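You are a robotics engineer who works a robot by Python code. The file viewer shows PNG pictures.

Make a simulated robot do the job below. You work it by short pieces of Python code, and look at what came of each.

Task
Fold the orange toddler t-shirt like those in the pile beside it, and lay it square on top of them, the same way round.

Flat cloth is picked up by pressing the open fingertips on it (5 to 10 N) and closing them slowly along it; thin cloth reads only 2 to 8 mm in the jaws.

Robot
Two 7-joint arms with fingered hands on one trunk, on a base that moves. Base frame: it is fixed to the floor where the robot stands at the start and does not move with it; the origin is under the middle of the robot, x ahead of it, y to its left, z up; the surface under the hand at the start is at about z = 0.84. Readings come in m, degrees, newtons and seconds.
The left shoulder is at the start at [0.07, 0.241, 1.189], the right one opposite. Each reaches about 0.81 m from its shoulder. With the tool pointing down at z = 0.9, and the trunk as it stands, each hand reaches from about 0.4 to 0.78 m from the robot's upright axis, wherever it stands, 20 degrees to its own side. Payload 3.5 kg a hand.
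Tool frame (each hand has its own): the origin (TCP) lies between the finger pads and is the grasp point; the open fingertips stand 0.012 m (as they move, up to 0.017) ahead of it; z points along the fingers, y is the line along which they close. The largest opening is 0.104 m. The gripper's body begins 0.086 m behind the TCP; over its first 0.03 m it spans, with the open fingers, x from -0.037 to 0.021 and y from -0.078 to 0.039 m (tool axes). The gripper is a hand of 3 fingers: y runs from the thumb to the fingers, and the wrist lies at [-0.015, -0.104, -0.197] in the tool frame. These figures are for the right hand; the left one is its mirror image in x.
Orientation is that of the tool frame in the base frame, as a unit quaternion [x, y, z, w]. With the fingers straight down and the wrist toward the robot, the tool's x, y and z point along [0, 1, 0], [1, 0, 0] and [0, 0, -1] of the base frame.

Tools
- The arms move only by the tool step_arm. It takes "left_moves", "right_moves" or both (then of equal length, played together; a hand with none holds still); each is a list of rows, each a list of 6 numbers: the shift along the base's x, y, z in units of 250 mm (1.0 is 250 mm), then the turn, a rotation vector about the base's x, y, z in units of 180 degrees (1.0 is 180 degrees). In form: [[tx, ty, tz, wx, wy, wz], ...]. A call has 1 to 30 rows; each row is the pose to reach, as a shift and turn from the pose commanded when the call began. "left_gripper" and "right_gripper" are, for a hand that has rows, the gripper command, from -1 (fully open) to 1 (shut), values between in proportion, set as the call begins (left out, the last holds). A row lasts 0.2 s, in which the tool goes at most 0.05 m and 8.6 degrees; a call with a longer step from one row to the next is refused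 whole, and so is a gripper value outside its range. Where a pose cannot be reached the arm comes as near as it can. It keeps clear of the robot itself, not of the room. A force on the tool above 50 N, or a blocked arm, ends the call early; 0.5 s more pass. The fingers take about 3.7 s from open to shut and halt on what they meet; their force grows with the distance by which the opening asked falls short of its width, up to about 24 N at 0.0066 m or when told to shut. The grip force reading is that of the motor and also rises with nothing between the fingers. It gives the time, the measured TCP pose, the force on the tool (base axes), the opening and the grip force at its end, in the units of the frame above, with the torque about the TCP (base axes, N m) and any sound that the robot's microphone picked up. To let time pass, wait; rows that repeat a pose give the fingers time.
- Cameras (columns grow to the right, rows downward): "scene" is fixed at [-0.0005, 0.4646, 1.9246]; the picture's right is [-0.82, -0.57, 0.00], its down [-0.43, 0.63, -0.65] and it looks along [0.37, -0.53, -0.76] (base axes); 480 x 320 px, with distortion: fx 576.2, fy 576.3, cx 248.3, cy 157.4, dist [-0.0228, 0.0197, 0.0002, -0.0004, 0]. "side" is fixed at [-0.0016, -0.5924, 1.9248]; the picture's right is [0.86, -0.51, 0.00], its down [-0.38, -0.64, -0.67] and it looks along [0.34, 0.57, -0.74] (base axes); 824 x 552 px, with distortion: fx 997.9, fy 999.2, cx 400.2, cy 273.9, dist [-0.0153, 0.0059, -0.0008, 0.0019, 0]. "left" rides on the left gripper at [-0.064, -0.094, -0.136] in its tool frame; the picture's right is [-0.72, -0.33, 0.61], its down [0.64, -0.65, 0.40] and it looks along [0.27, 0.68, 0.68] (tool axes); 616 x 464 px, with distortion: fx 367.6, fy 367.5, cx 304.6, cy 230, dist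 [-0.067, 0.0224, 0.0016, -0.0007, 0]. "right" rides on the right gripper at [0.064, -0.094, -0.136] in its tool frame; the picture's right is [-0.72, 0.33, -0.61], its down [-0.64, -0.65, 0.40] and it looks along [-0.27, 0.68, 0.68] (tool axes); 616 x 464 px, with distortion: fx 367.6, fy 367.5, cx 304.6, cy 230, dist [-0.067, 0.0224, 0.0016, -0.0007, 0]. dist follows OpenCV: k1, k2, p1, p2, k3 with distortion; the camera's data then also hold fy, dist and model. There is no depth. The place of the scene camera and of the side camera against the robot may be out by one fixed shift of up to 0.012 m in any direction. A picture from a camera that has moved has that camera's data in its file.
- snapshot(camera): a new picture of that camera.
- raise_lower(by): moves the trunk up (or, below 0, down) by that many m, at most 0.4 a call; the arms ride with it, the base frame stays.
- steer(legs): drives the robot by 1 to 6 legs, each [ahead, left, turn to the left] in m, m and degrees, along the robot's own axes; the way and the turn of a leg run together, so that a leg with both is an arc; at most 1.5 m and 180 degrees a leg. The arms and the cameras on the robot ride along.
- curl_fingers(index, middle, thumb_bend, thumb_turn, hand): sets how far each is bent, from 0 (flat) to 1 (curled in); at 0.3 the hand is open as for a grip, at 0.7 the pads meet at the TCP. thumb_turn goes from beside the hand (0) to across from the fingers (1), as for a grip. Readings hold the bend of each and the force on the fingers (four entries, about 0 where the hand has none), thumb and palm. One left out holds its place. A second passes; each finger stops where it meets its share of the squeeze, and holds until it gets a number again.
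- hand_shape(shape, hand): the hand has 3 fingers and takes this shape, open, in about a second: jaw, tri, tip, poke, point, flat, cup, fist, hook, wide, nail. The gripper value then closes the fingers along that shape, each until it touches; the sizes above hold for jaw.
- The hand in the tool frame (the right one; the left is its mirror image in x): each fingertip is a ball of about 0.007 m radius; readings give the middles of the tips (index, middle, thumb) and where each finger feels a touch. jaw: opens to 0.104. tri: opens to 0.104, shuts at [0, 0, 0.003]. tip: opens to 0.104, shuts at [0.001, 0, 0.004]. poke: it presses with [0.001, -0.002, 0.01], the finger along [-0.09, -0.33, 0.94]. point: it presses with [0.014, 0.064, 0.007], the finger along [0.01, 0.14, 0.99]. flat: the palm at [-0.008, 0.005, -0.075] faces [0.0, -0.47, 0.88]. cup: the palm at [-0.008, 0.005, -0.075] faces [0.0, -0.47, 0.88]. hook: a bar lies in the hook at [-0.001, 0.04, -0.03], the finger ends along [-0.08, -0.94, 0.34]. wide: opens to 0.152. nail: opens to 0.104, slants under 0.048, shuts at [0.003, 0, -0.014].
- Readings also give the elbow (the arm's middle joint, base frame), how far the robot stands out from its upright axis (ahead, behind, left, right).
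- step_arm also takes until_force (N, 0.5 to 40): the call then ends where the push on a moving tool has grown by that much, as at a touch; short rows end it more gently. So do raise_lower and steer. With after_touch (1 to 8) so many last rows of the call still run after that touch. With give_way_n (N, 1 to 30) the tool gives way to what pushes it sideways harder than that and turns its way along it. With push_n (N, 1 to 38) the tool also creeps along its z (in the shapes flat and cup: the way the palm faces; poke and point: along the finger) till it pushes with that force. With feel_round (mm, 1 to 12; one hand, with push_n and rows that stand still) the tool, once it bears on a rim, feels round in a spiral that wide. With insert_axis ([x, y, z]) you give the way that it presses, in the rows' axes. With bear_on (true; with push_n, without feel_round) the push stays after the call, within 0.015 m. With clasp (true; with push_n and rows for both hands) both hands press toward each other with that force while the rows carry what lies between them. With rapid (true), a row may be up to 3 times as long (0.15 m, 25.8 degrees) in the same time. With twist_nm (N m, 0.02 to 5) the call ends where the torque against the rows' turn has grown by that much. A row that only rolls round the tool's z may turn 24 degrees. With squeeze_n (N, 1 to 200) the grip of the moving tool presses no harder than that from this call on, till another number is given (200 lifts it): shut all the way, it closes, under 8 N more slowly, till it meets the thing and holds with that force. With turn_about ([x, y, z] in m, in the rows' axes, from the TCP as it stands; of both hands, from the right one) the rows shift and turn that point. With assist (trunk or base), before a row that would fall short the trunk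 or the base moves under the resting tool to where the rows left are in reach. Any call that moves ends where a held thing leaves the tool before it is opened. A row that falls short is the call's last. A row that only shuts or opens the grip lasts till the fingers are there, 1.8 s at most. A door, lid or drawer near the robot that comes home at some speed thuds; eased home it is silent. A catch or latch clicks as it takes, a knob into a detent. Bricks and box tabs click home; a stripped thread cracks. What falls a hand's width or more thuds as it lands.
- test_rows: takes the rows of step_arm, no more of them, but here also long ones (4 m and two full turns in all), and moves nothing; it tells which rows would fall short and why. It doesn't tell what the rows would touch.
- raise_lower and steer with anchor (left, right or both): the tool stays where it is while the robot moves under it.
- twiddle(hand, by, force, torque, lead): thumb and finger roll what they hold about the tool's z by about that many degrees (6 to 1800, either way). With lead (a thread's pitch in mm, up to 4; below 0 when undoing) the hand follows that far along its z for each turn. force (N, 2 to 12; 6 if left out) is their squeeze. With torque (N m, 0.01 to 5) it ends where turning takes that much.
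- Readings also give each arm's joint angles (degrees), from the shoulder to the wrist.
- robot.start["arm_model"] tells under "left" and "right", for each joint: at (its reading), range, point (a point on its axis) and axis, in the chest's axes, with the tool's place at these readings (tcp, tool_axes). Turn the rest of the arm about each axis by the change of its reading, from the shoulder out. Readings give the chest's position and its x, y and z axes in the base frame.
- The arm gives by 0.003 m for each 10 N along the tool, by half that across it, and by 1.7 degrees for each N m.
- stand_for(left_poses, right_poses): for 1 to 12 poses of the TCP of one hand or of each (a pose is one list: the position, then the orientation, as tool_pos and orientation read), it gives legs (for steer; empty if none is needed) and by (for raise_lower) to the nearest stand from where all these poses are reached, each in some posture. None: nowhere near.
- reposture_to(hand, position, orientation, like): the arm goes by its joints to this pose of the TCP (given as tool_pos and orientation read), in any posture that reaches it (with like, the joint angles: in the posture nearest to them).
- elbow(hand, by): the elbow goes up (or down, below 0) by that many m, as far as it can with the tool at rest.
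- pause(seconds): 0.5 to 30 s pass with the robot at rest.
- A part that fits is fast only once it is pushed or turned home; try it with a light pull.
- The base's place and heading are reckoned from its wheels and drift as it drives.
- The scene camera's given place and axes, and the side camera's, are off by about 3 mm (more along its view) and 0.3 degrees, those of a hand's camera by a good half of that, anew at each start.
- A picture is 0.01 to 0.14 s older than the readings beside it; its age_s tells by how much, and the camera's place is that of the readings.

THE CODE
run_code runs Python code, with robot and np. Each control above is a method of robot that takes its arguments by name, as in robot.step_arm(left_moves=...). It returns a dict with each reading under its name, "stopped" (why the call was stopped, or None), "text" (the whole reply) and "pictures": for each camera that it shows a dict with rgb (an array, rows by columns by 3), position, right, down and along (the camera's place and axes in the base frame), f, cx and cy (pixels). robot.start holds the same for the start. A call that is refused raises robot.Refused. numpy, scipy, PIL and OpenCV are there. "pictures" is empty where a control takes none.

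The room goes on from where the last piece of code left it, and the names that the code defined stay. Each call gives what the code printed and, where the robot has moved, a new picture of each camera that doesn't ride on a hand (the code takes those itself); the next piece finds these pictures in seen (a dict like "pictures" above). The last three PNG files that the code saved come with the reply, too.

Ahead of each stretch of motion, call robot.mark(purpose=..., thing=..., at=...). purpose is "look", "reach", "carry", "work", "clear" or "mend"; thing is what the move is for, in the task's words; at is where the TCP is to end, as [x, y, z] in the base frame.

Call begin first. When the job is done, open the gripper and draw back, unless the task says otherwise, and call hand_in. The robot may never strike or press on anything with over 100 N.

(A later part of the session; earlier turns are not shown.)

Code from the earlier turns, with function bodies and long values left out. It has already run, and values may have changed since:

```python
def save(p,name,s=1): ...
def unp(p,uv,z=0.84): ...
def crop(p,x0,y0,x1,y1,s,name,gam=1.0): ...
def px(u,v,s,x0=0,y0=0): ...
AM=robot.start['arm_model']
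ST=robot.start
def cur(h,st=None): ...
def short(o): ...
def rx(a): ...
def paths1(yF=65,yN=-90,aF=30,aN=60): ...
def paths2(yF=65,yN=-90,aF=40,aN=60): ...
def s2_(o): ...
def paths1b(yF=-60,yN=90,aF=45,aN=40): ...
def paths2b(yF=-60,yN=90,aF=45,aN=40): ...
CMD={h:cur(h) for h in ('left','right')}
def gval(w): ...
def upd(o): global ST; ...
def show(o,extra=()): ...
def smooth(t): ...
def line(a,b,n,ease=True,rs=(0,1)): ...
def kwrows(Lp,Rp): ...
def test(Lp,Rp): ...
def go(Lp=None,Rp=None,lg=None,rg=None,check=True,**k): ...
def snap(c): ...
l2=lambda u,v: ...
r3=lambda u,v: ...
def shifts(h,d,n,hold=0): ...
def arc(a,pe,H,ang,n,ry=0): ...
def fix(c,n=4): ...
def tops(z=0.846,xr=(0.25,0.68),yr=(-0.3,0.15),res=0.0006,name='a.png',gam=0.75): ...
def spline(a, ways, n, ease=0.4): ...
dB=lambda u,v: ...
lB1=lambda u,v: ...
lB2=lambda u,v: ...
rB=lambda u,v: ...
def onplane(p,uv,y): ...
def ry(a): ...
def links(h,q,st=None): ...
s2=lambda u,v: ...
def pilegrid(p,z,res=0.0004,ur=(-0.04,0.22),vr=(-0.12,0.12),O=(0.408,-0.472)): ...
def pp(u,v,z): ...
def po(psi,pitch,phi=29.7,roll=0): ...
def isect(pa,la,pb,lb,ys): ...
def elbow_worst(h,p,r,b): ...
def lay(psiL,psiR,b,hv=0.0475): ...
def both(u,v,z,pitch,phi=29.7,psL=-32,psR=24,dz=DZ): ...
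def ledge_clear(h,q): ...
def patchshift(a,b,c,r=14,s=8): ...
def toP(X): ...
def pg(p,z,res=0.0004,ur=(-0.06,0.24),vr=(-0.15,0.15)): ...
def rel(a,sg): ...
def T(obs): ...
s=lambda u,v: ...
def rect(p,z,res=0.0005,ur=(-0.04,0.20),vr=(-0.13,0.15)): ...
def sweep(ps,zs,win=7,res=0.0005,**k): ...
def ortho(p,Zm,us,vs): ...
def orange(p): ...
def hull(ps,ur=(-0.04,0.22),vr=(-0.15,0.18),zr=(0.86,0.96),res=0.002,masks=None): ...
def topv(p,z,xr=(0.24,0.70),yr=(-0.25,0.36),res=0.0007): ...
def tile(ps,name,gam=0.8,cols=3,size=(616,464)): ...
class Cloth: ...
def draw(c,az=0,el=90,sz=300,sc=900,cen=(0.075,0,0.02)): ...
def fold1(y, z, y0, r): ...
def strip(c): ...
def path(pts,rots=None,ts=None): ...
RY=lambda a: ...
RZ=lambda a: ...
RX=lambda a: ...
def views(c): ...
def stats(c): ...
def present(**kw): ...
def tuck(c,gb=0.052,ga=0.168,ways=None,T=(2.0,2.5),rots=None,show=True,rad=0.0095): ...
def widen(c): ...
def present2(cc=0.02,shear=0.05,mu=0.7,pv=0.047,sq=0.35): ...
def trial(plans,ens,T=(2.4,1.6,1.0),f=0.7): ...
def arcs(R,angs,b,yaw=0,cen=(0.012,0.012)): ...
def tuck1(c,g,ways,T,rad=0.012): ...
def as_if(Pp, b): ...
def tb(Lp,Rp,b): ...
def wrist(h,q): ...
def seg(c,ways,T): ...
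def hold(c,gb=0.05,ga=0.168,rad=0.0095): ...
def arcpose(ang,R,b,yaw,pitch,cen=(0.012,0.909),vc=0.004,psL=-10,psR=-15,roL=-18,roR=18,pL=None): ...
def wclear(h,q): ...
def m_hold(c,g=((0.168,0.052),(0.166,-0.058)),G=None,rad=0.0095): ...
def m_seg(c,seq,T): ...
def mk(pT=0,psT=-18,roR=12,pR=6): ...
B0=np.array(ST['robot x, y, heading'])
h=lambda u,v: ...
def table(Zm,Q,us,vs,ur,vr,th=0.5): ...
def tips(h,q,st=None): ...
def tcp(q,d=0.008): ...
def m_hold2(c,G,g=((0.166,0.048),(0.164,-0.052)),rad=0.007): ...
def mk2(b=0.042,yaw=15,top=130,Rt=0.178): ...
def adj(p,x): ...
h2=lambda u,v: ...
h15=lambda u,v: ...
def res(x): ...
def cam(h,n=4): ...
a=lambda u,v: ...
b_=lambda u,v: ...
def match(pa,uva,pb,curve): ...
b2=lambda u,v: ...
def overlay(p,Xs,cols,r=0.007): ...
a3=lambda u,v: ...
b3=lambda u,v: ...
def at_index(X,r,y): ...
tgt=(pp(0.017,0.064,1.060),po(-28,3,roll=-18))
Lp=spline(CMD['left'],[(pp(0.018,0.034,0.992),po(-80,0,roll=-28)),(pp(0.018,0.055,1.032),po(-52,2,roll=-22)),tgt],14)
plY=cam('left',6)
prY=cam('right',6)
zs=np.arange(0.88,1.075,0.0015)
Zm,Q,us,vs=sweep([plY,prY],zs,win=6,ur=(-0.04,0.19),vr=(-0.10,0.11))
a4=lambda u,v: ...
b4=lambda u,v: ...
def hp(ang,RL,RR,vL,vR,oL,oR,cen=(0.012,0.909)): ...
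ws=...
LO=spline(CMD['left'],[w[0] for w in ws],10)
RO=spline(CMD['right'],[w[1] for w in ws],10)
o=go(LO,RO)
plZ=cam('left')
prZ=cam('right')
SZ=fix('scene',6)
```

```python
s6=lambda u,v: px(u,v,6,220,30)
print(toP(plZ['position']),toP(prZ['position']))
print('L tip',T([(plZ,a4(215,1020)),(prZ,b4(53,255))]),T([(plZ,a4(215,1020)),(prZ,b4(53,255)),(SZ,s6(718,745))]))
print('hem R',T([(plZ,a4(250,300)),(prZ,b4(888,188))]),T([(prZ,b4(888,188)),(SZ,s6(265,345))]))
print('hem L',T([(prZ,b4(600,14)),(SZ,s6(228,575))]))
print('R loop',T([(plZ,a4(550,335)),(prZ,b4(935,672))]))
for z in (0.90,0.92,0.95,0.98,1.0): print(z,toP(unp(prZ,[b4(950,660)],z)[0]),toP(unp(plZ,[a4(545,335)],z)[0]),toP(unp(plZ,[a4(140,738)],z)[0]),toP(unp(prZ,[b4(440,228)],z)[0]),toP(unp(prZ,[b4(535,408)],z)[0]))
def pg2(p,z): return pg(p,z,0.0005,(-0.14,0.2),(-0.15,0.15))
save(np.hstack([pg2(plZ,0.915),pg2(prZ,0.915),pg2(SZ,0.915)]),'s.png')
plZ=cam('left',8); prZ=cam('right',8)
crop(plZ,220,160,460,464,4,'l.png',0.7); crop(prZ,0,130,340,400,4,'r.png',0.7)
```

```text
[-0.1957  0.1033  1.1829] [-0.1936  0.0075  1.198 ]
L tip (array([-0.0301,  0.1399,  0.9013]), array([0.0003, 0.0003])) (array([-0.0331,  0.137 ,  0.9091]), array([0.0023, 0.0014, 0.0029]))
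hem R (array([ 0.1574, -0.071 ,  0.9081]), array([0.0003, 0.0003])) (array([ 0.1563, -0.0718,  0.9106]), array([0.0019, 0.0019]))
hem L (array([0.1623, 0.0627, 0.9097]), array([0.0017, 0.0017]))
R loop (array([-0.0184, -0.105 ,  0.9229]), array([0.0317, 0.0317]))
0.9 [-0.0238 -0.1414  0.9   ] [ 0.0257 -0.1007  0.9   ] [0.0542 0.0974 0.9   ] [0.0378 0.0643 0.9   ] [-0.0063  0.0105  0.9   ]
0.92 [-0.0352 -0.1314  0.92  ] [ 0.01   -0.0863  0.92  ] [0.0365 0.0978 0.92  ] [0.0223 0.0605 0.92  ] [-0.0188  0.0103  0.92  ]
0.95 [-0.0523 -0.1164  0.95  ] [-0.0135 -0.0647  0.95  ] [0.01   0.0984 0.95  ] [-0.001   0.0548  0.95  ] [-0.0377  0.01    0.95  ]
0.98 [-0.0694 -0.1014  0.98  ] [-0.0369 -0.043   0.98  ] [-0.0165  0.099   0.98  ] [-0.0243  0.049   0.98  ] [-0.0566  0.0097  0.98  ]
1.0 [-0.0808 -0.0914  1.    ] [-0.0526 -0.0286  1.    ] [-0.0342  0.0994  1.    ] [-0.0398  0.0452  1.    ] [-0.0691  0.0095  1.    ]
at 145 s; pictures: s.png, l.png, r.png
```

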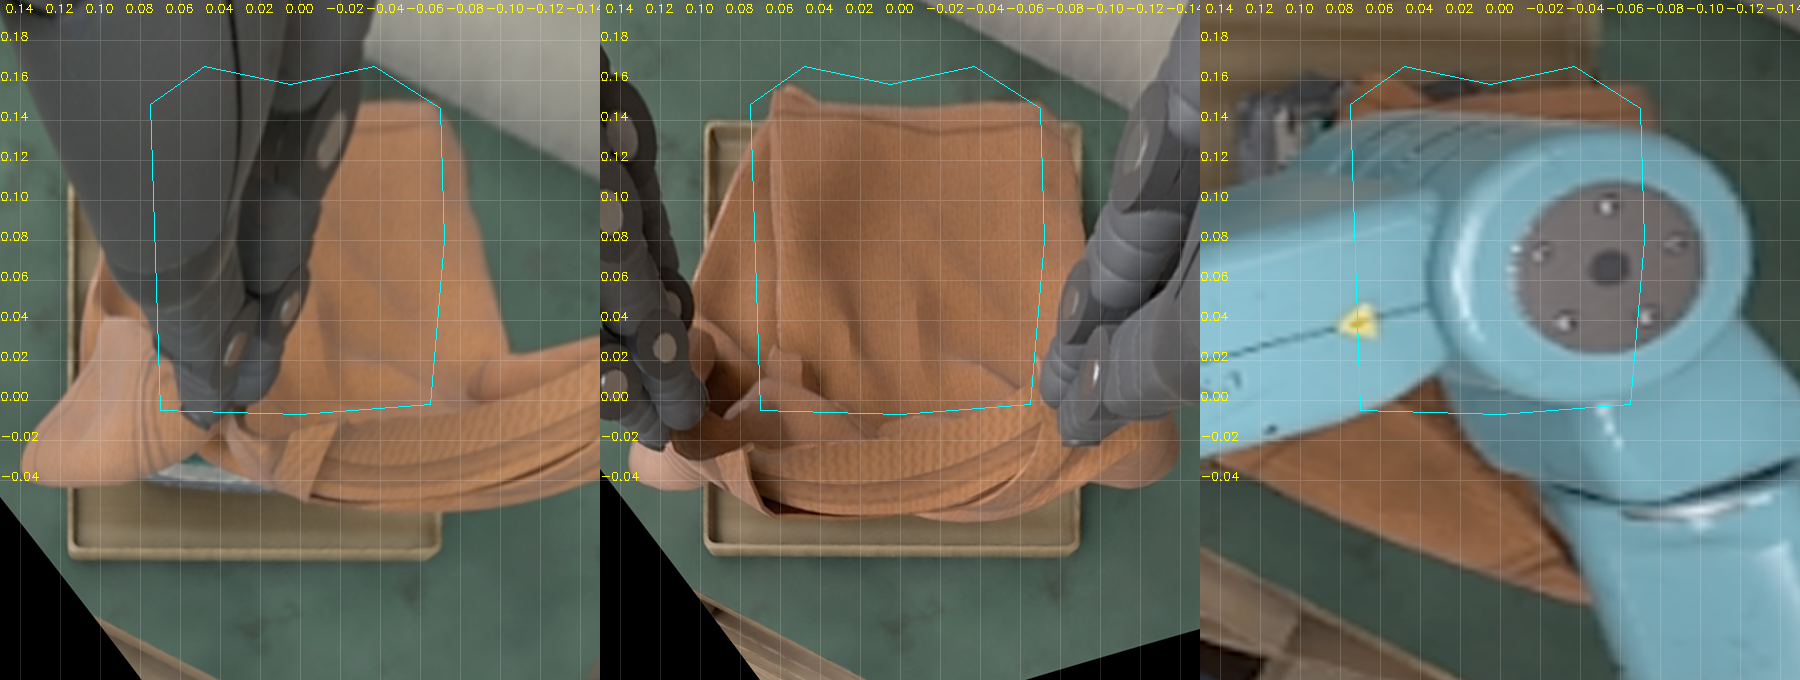

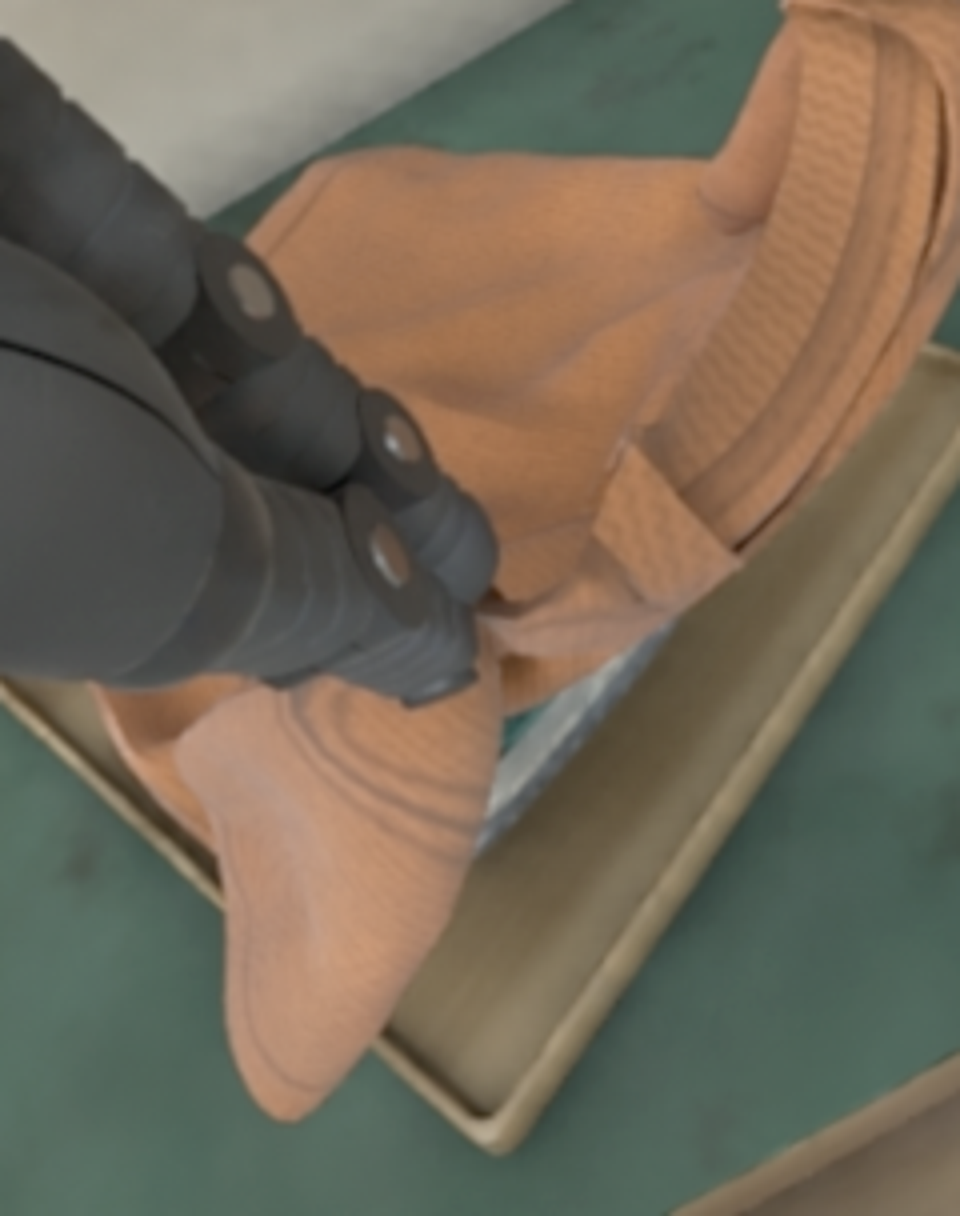

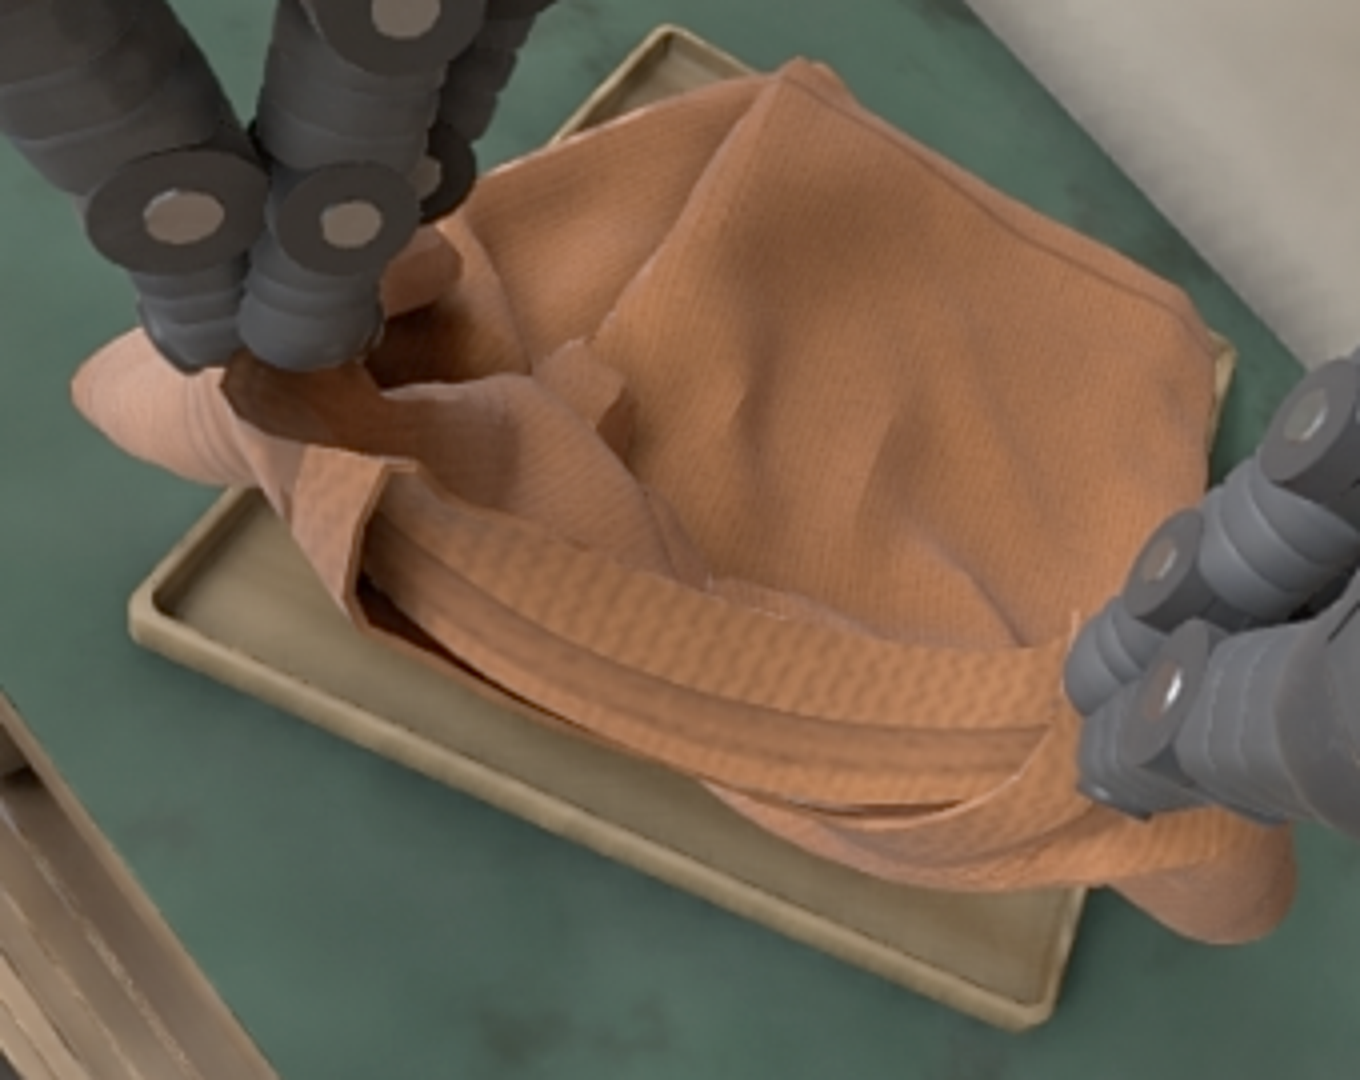

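```python
eL=[toP(unp(plZ,[a4(*uv)],0.841)[0]) for uv in [(530,1088),(850,897),(1197,708)]]; eR=[toP(unp(prZ,[b4(*uv)],0.841)[0]) for uv in [(3,492),(180,732),(352,968)]]
print(eL,eR); E_=np.array(eL+eR); kE=np.polyfit(E_[:,1],E_[:,0],1); print('edge u=%.3f v %+.3f'%tuple(kE))
print('tray',toP(unp(prZ,[b4(98,425)],0.853)[0]),toP(unp(prZ,[b4(778,738)],0.853)[0]),toP(unp(plZ,[a4(385,1040)],0.853)[0]),toP(unp(plZ,[a4(767,462)],0.853)[0]))
print('table right end',[toP(unp(prZ,[b4(*uv)],0.841)[0]) for uv in [(1198,710),(1070,968)]])
class Cloth2(Cloth):
    def contacts(s):
        Cloth.contacts(s); x=s.x; r=0.01
        qq=np.c_[abs(x[:,0]-0.072)-(0.084-r),abs(x[:,1])-(0.071-r),x[:,2]+r]; qp=np.maximum(qq,0); L=np.linalg.norm(qp,axis=1); sd=L-r
        nb=qp*np.c_[np.sign(x[:,0]-0.072),np.sign(x[:,1]),np.ones(s.n)]/(L[:,None]+1e-9); nb[L<1e-9]=[0,0,1]; mu=np.full(s.n,s.mup)
        ne=np.array([-1,kE[0],0]); ne=ne/np.linalg.norm(ne); de=(x-[kE[1],-0.004,0])@ne+0.004; dz=x[:,2]+0.054+0.004
        dp=np.maximum(de,0); zp=np.maximum(dz,0); L=np.hypot(dp,zp); n2=(dp[:,None]*ne+zp[:,None]*np.array([0,0,1.]))/(L[:,None]+1e-9); n2[L<1e-9]=[0,0,1]
        u=L-0.004<sd; nb[u]=n2[u]; sd[u]=L[u]-0.004; mu[u]=s.mut
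        for A,B in (((-0.05,-0.118),(-0.05,0.114)),((-0.05,0.114),(0.21,0.114)),((-0.05,-0.118),(0.21,-0.118))):
            A=np.r_[A,-0.051]; B=np.r_[B,-0.051]; t=np.clip((x-A)@(B-A)/((B-A)@(B-A)),0,1); d=x-A-t[:,None]*(B-A); d[:,2]=np.maximum(d[:,2],0.002); L=np.linalg.norm(d,axis=1)
            u=L-0.007<sd; nb[u]=d[u]/L[u,None]; sd[u]=L[u]-0.007; mu[u]=s.mut
        s.nb=nb; s.db=(nb*x).sum(1)-sd+0.002; s.mub=mu
def opened(cc=0.02,shear=0.05,mu=0.7,mup=0.7,mut=0.3):
    c=Cloth2(c=cc,shear=shear,mu=mu); c.mup=mup; c.mut=mut; a,b=c.uv.T; ab=abs(b)
    d=np.clip((0.045-a)/0.22,0,1)*0.033; t=np.maximum(ab-0.064,0)
    y=np.where(t<d,ab-2*t,ab-2*d); lay=np.clip(d/0.008,0,1); z=0.0025+lay*0.0105*(1-np.clip(t/(d+0.004),0,1.0)*0.5-np.clip((t-d)/0.008,0,1)*0.5)
    s_=a+0.175; r=0.05; th=np.clip((s_-0.135)/r,0,0.95); ex=np.maximum(s_-0.135-0.95*r,0)
    c.x=np.c_[0.157-np.minimum(s_,0.135)-r*np.sin(th)-ex*np.cos(0.95),np.sign(b)*y,z+r*(1-np.cos(th))+ex*np.sin(0.95)]
    gs=[c.grab(np.where(np.hypot(a-ga,b-gb)<0.0075)[0]) for ga,gb in ((0.155,0.072),(0.164,-0.052))]; c.pins=[g[0] for g in gs]
    hm=c.grab(np.where((a<-0.1))[0]); c.pins.append(hm[0]); c.drag=6
    c.run(1.0,[path([gs[0][1],(-0.085,0.062,0.146)]),path([gs[1][1],(-0.093,-0.047,0.155)]),path([hm[1],hm[1]+1e-6])]); c.pins=c.pins[:2]; c.run(0.4); c.drag=2
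    c.pins=[c.grab(p_[0])[0] for p_ in c.pins]; return c
O2=[opened(0.02,0.05,0.7),opened(0.023,0.1,0.9,0.8,0.25),opened(0.017,0.03,0.6,0.6,0.4)]
for c in O2: print(stats(c))
def v3(c): return np.hstack([draw(c,0,90,sc=700,cen=(0.0,0,0)),draw(c,0,40,sc=700,cen=(0.0,0,0.0)),draw(c,-90,15,sc=700,cen=(0.0,0,0.02))])
save(np.vstack([v3(c) for c in O2]),'a.png')
```

```text
[array([-0.086 ,  0.1012,  0.841 ]), array([-0.1308,  0.0096,  0.841 ]), array([-0.1824, -0.0834,  0.841 ])] [array([-0.0691,  0.1279,  0.841 ]), array([-0.1078,  0.0517,  0.841 ]), array([-0.1441, -0.0168,  0.841 ])]
edge u=0.526 v -0.137
tray [-0.0458  0.1171  0.853 ] [-0.0489 -0.1082  0.853 ] [-0.0497  0.1168  0.853 ] [-0.0495 -0.1081  0.853 ]
table right end [array([ 0.0374, -0.2928,  0.841 ]), array([-0.0789, -0.2377,  0.841 ])]
u -0.131..0.159 v top -0.100..0.120 hem -0.101..0.121 z -0.053..0.164 tips [-0.131  0.064 -0.023] [-0.131 -0.025 -0.038]
u -0.140..0.157 v top -0.109..0.124 hem -0.110..0.126 z -0.053..0.164 tips [-0.14   0.081 -0.011] [-0.129 -0.042 -0.032]
u -0.138..0.159 v top -0.094..0.114 hem -0.095..0.116 z -0.052..0.163 tips [-0.108  0.041 -0.033] [-0.138 -0.031 -0.044]
at 145 s; pictures: a.png
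```

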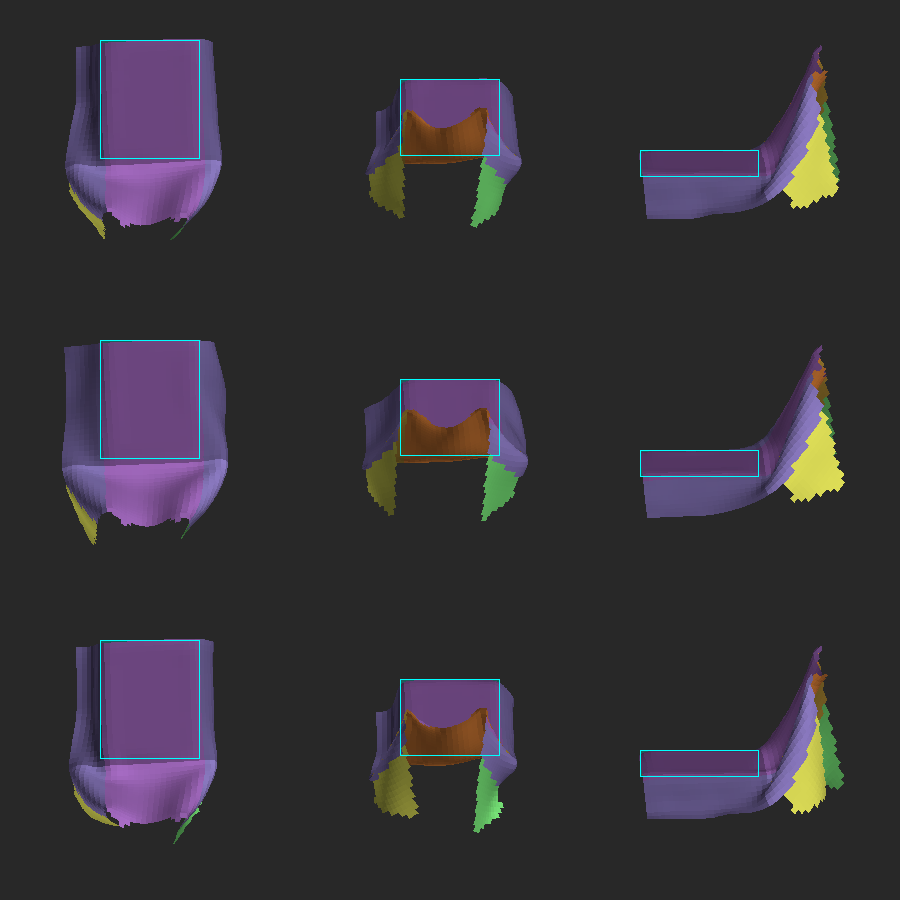

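```python
def plan_R(psL=-60,psR=-25):
    L=[(pp(-0.125,0.064,0.96),po(-45,0,roll=-15)),(pp(-0.118,0.058,0.858),po(psL,5,roll=-8)),(pp(-0.08,0.11,0.92),po(-70,0,roll=-5)),(pp(-0.03,0.15,0.852),po(-80,0)),(pp(-0.05,0.07,0.98),po(-80,0,roll=-10)),(pp(-0.06,-0.055,0.885),po(-80,0,roll=-15)),(pp(-0.08,0.04,0.93),po(-60,5)),(pp(-0.11,0.055,0.85),po(-45,15,roll=-5))]
    R=[(pp(-0.135,-0.052,0.965),po(-18,5,roll=8)),(pp(-0.128,-0.058,0.858),po(psR,5,roll=5)),(pp(-0.09,-0.11,0.92),po(-10,0)),(pp(-0.04,-0.15,0.852),po(0,0)),(pp(-0.04,-0.15,0.852),po(0,0)),(pp(-0.04,-0.15,0.90),po(0,0)),(pp(-0.09,-0.09,0.93),po(-10,5)),(pp(-0.125,-0.06,0.852),po(-10,5,roll=5))]
    return L,R
L_,R_=plan_R()
for b in [tuple(B0),(-0.10,-0.16,-16),(-0.12,-0.17,-14),(-0.15,-0.17,-14)]:
    o=tb(L_,R_,b); print(b,[s[:150] for s in short(o)])
    print(np.round([elbow_worst('right',q[0],q[1],(*b,0))[0][1] for q in R_],3))
print(ST['stands out'])
```

```text
(np.float64(-0.0391), np.float64(-0.1565), np.float64(-16.5)) ['l:row 8 (row 8: joint 2 at its end (1 is at the shoulder); short by 0.068 m and 14.0 degrees; no clear posture r', 'r:row 1, 2, 3 (row 1: joint 3, 7 at its end (1 is at the shoulder); short by 0.046 m and 6.0 degrees; another po']
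[-0.71  -0.709 -0.703 -0.671 -0.671 -0.678 -0.707 -0.708]
(-0.1, -0.16, -16) ['l:row 8 (row 8: joint 2 at its end (1 is at the shoulder); short by 0.039 m and 8.0 degrees; no clear posture re', 'r:row 1, 2 (row 1: joint 3, 7 at its end (1 is at the shoulder); short by 0.022 m and 3.0 degrees; another postu']
[-0.71  -0.704 -0.689 -0.628 -0.628 -0.641 -0.698 -0.701]
(-0.12, -0.17, -14) ['l:row 6, 8 (row 6: joint 2 at its end (1 is at the shoulder); short by 0.003 m and 0.0 degrees; no clear posture', 'r:row 1, 2, 3 (row 1: joint 3, 7 at its end (1 is at the shoulder); short by 0.034 m and 5.0 degrees; another po']
[-0.718 -0.71  -0.694 -0.627 -0.627 -0.641 -0.703 -0.707]
(-0.15, -0.17, -14) ['l:row 6, 8 (row 6: joint 2 at its end (1 is at the shoulder); short by 0.017 m and 0.0 degrees; no clear posture', 'r:row 2, 4, 5, 6 (row 2: joint 3, 7 at its end (1 is at the shoulder); short by 0.095 m and 7.0 degrees; another']
[-0.711 -0.701 -0.679 -0.559 -0.559 -0.591 -0.691 -0.697]
[0.54, 0.24, 0.31, 0.58]
at 148 s; pictures: scene, side
```

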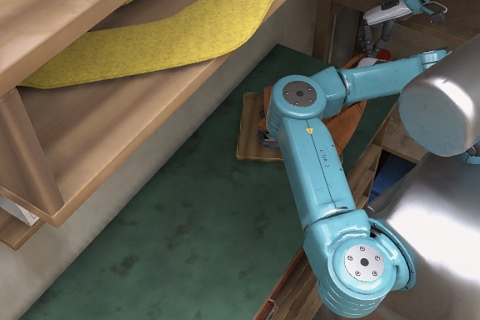

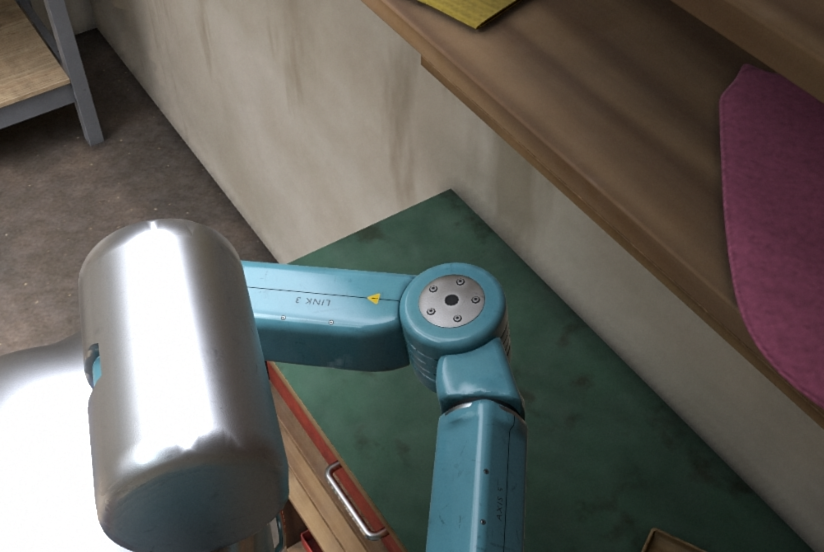

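```python
for psR,ptR,roR in [(-7,6,10),(5,5,5),(15,0,5),(15,10,0),(30,0,0),(30,10,0),(0,15,0)]:
    R_=[(pp(-0.135,-0.052,0.965),po((psR-7)/2,ptR,roll=roR)),(pp(-0.128,-0.058,0.858),po(psR,ptR,roll=roR))]
    o=test([CMD['left']]*2,R_) ; print('R',psR,ptR,roR,s2_(o)[1],np.round([elbow_worst('right',q[0],q[1],(*B0,0))[0][1] for q in R_],3))
for psL,ptL,roL in [(-30,0,-18),(-40,0,-18),(-45,5,-15),(-55,5,-10),(-50,10,-20),(-40,-10,-10)]:
    L_=[(pp(-0.125,0.064,0.96),po((psL-30)/2,ptL,roll=roL)),(pp(-0.118,0.058,0.858),po(psL,ptL,roll=roL))]
    o=test(L_,[CMD['right']]*2) ; print('L',psL,ptL,roL,s2_(o)[0])
print(ST['right_joint angles'],ST['left_joint angles']); print([(j['range']) for j in AM['right']['joints']] if 'joints' in AM['right'] else AM['right'])
```

```text
R -7 6 10 r:ok [-0.71  -0.708]
R 5 5 5 r:ok [-0.71  -0.707]
R 15 0 5 r:ok [-0.71  -0.704]
R 15 10 0 r:ok [-0.709 -0.708]
R 30 0 0 r:ok [-0.71  -0.701]
R 30 10 0 r:ok [-0.71  -0.705]
R 0 15 0 r:ok [-0.707 -0.709]
L -30 0 -18 l:row 1, 2 (row 1: joint 2 at its end; short by 0.052 m and 1.0 degrees; no
L -40 0 -18 l:row 1, 2 (row 1: joint 2 at its end; short by 0.039 m and 2.0 degrees; an
L -45 5 -15 l:row 1, 2 (row 1: joint 2 at its end; short by 0.056 m and 7.0 degrees; an
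L -55 5 -10 l:row 1, 2 (row 1: joint 2 at its end; short by 0.054 m and 10.0 degrees; a
L -50 10 -20 l:row 1, 2 (row 1: joint 2 at its end; short by 0.058 m and 11.0 degrees; a
L -40 -10 -10 l:ok
[142.9, 67.9, -135.4, 107.5, -57.1, 43.6, 167.5] [106.5, -19.7, -90.4, 91.4, 53.3, -102.0, 129.4]
{'at': [93.82, 63.5, -52.6, 115.77, 74.21, -96.81, 45.54], 'range': [[-66.0, 170.0], [-23.0, 147.0], [-147.0, 147.0], [2.0, 144.0], [-164.0, 164.0], [-115.0, 115.0], [-172.0, 172.0]], 'point': [[0.02, -0.1735, 0.0], [0.02, -0.2405, 0.0], [0.0603, -0.3215, 0.0027], [0.1735, -0.5003, 0.0277], [0.2298, -0.4559, 0.0879], [0.3072, -0.3218, 0.1969], [0.3461, -0.3219, 0.158]], 'axis': [[0.0, -1.0, 0.0], [0.0667, 0.0, -0.9978], [0.4451, -0.895, 0.0297], [-0.5954, -0.271, 0.7564], [0.4088, 0.7082, 0.5756], [0.5036, -0.701, 0.5049], [0.7073, -0.0012, -0.707]], 'slides': [False, False, False, False, False, False, False], 'tcp': [0.4381, -0.3069, 0.0161], 'tool_axes': [[0.0015, 1.0, -0.0002], [0.9902, -0.0014, 0.1394], [0.1394, -0.0004, -0.9902]]}
at 148 s; pictures: scene, side
```

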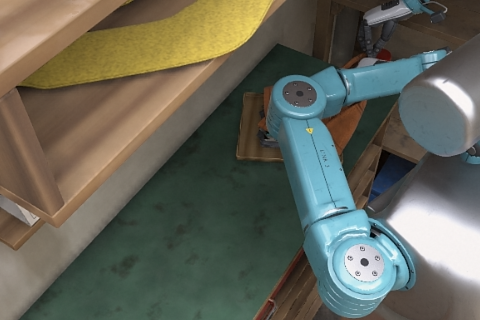

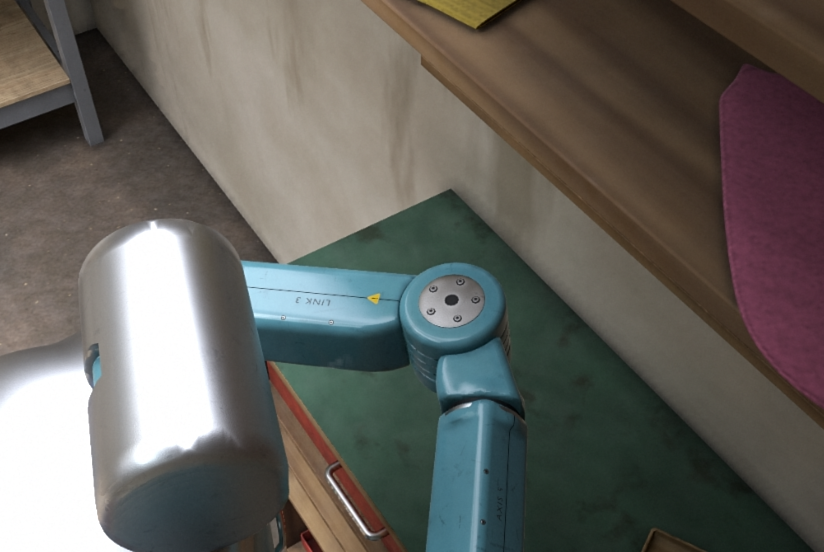

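```python
L_=[(pp(-0.125,0.064,0.96),po(-35,0,roll=-15)),(pp(-0.118,0.058,0.858),po(-40,3,roll=-10)),(pp(-0.08,0.11,0.92),po(-60,0,roll=-5)),(pp(-0.03,0.15,0.852),po(-70,0)),(pp(-0.05,0.07,0.98),po(-70,0,roll=-10)),(pp(-0.06,-0.055,0.885),po(-70,0,roll=-15)),(pp(-0.08,0.04,0.93),po(-55,3)),(pp(-0.11,0.055,0.85),po(-45,8,roll=-5)),(pp(0.0,0.06,1.0),po(-40,0,roll=-8)),(pp(0.15,0.06,0.92),po(-40,-5,roll=-8))]
R_=[(pp(-0.135,-0.052,0.965),po(0,5,roll=8)),(pp(-0.128,-0.058,0.858),po(8,5,roll=5)),(pp(-0.09,-0.11,0.92),po(15,0)),(pp(-0.04,-0.15,0.852),po(25,3)),(pp(-0.04,-0.15,0.852),po(25,3)),(pp(-0.04,-0.15,0.90),po(25,3)),(pp(-0.09,-0.09,0.93),po(20,5)),(pp(-0.125,-0.06,0.852),po(20,5,roll=3)),(pp(0.0,-0.055,1.0),po(20,15,roll=3)),(pp(0.15,-0.055,0.92),po(15,20,roll=0))]
for b in [(-0.066,-0.162,-26),(-0.07,-0.17,-28),(-0.07,-0.19,-28),(-0.075,-0.19,-31),(-0.07,-0.21,-27)]:
    o=tb(L_,R_,b); print(b,[s[:110] for s in short(o)])
    print(np.round([elbow_worst('right',q[0],q[1],(*b,0))[0][1] for q in R_],3))
```

```text
(-0.066, -0.162, -26) ['l:ok', 'r:row 4, 5, 6, 10 (row 4: the arm is stretched; short by 0.026 m and 3.0 degrees; the last pose is in reach wi']
[-0.705 -0.693 -0.668 -0.57  -0.57  -0.571 -0.678 -0.686 -0.657 -0.487]
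(-0.07, -0.17, -28) ['l:ok', 'r:row 4, 5, 6, 10 (row 4: the arm is stretched; short by 0.034 m and 4.0 degrees; the last pose is in reach wi']
[-0.708 -0.695 -0.666 -0.573 -0.573 -0.574 -0.678 -0.687 -0.655 -0.49 ]
(-0.07, -0.19, -28) ['l:ok', 'r:row 4, 5, 6, 10 (row 4: the arm is stretched; short by 0.023 m and 2.0 degrees; the last pose is in reach wi']
[-0.727 -0.714 -0.687 -0.583 -0.583 -0.583 -0.698 -0.707 -0.673 -0.5  ]
(-0.075, -0.19, -31) ['l:ok', 'r:row 4, 5, 6, 10 (row 4: the arm is stretched; short by 0.041 m and 5.0 degrees; the last pose is in reach wi']
[-0.719 -0.704 -0.671 -0.581 -0.581 -0.582 -0.684 -0.695 -0.657 -0.498]
(-0.07, -0.21, -27) ['l:ok', 'r:row 4, 5, 6, 10 (row 4: the arm is stretched; short by 0.009 m and 1.0 degrees; the last pose is in reach wi']
[-0.748 -0.736 -0.711 -0.593 -0.593 -0.616 -0.72  -0.728 -0.695 -0.51 ]
at 148 s; pictures: scene, side
```

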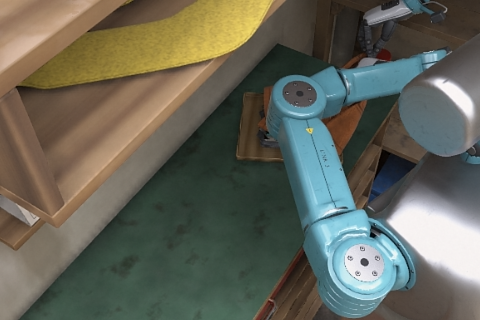

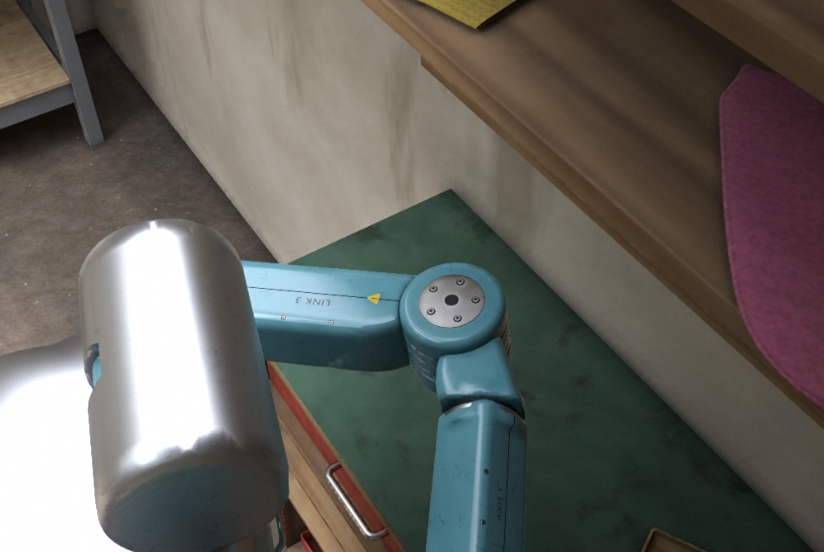

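```python
for i in (3,4): R_[i]=(pp(-0.04,-0.15,0.852),po(10,5))
R_[5]=(pp(-0.04,-0.15,0.90),po(10,5)); R_[9]=(pp(0.15,-0.055,0.92),po(5,18))
for b in [(-0.05,-0.158,-21),(-0.052,-0.16,-23),(-0.055,-0.162,-24.5)]:
    o=tb(L_,R_,b); print(b,[s[:110] for s in short(o)])
    print(np.round([elbow_worst('right',q[0],q[1],(*b,0))[0][1] for q in R_],3))
```

```text
(-0.05, -0.158, -21) ['l:ok', 'r:ok']
[-0.709 -0.702 -0.686 -0.647 -0.647 -0.659 -0.693 -0.698 -0.678 -0.584]
(-0.052, -0.16, -23) ['l:ok', 'r:ok']
[-0.709 -0.701 -0.683 -0.638 -0.638 -0.651 -0.69  -0.696 -0.673 -0.572]
(-0.055, -0.162, -24.5) ['l:ok', 'r:ok']
[-0.709 -0.7   -0.679 -0.629 -0.629 -0.644 -0.687 -0.694 -0.669 -0.559]
at 148 s; pictures: scene, side
```

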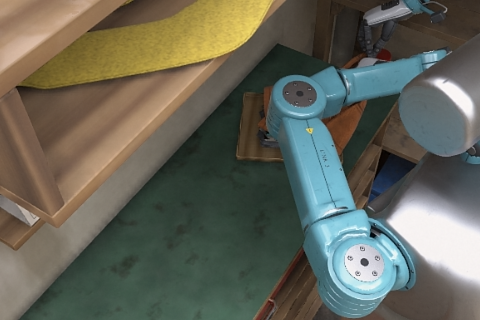

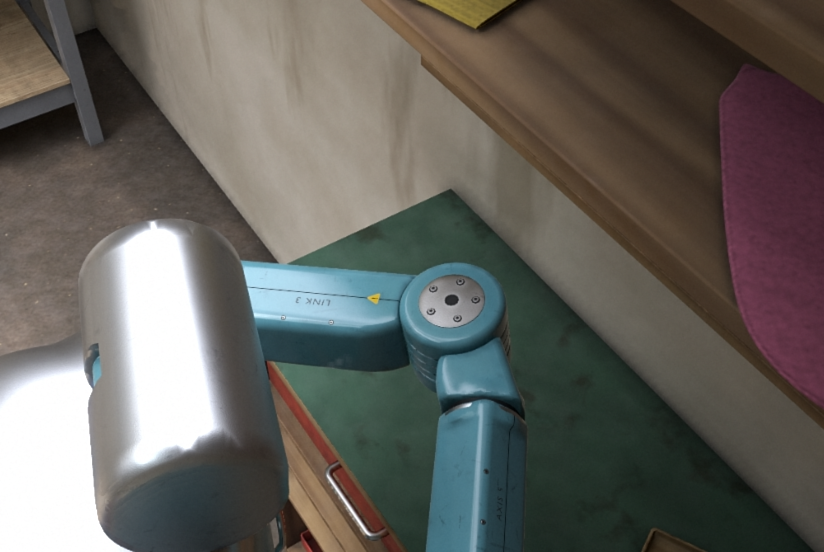

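```python
robot.mark(purpose='mend',thing='top half of the orange t-shirt: lay it open to refold the sleeves',at=[float(x) for x in pp(-0.128,-0.058,0.858)])
o=upd(robot.steer(legs=[[-0.0142,-0.0045,-7.0]],anchor='both'))
B0=np.array(ST['robot x, y, heading']); print(B0,ST['right_elbow'],o['stopped'])
for h_ in ('left','right'): CMD[h_]=cur(h_)
wl=[(pp(-0.122,0.066,0.985),po(-33,0,roll=-16)),(pp(-0.140,0.064,0.915),po(-36,0,roll=-13))]
wr=[(pp(-0.130,-0.049,0.992),po(-2,5,roll=8)),(pp(-0.148,-0.053,0.918),po(4,5,roll=6))]
LO=spline(CMD['left'],wl,10); RO=spline(CMD['right'],wr,10)
print(np.round([elbow_worst('right',q[0],q[1],(*B0,0))[0][1] for q in RO],3))
o=go(LO,RO); show(o); print(ST['right_elbow'],ST['left_elbow'])
pl1=cam('left'); pr1=cam('right'); S1=fix('scene',6)
save((255*(pl1['rgb']/255.)**0.8).astype(np.uint8),'l.png',1.8); save((255*(pr1['rgb']/255.)**0.8).astype(np.uint8),'r.png',1.8); crop(S1,220,50,420,200,5,'s.png',0.8)
```

```text
[ -0.0517  -0.1599 -23.1   ] [-0.015, -0.685, 1.285] None
[-0.705 -0.706 -0.707 -0.708 -0.709 -0.71  -0.71  -0.71  -0.709 -0.709]
t 152.2 stopped None
left [0.2547, -0.4858, 0.9154] F [-0.7, -0.2, -0.4] open 0.0 gf 24.4 ff [0.0, 0.1, 0.0, 0.0, 0.0, 0.0] tips [[-0.0062, -0.0016, 0.0032], [0.007, 0.0032, 0.0049], [0.0023, -0.0057, 0.0037]]
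right [0.3055, -0.5911, 0.9181] F [-0.2, 0.9, 0.5] open 0.0 gf 23.8 ff [0.0, 0.0, 0.0, 0.0, 0.1, 0.1] tips [[0.0062, 0.0, 0.0032], [-0.0106, 0.0021, 0.0055], [-0.0017, -0.005, 0.005]]
[-0.034, -0.704, 1.213] [0.286, -0.189, 1.101]
at 152 s; pictures: scene, side, l.png, r.png, s.png
```

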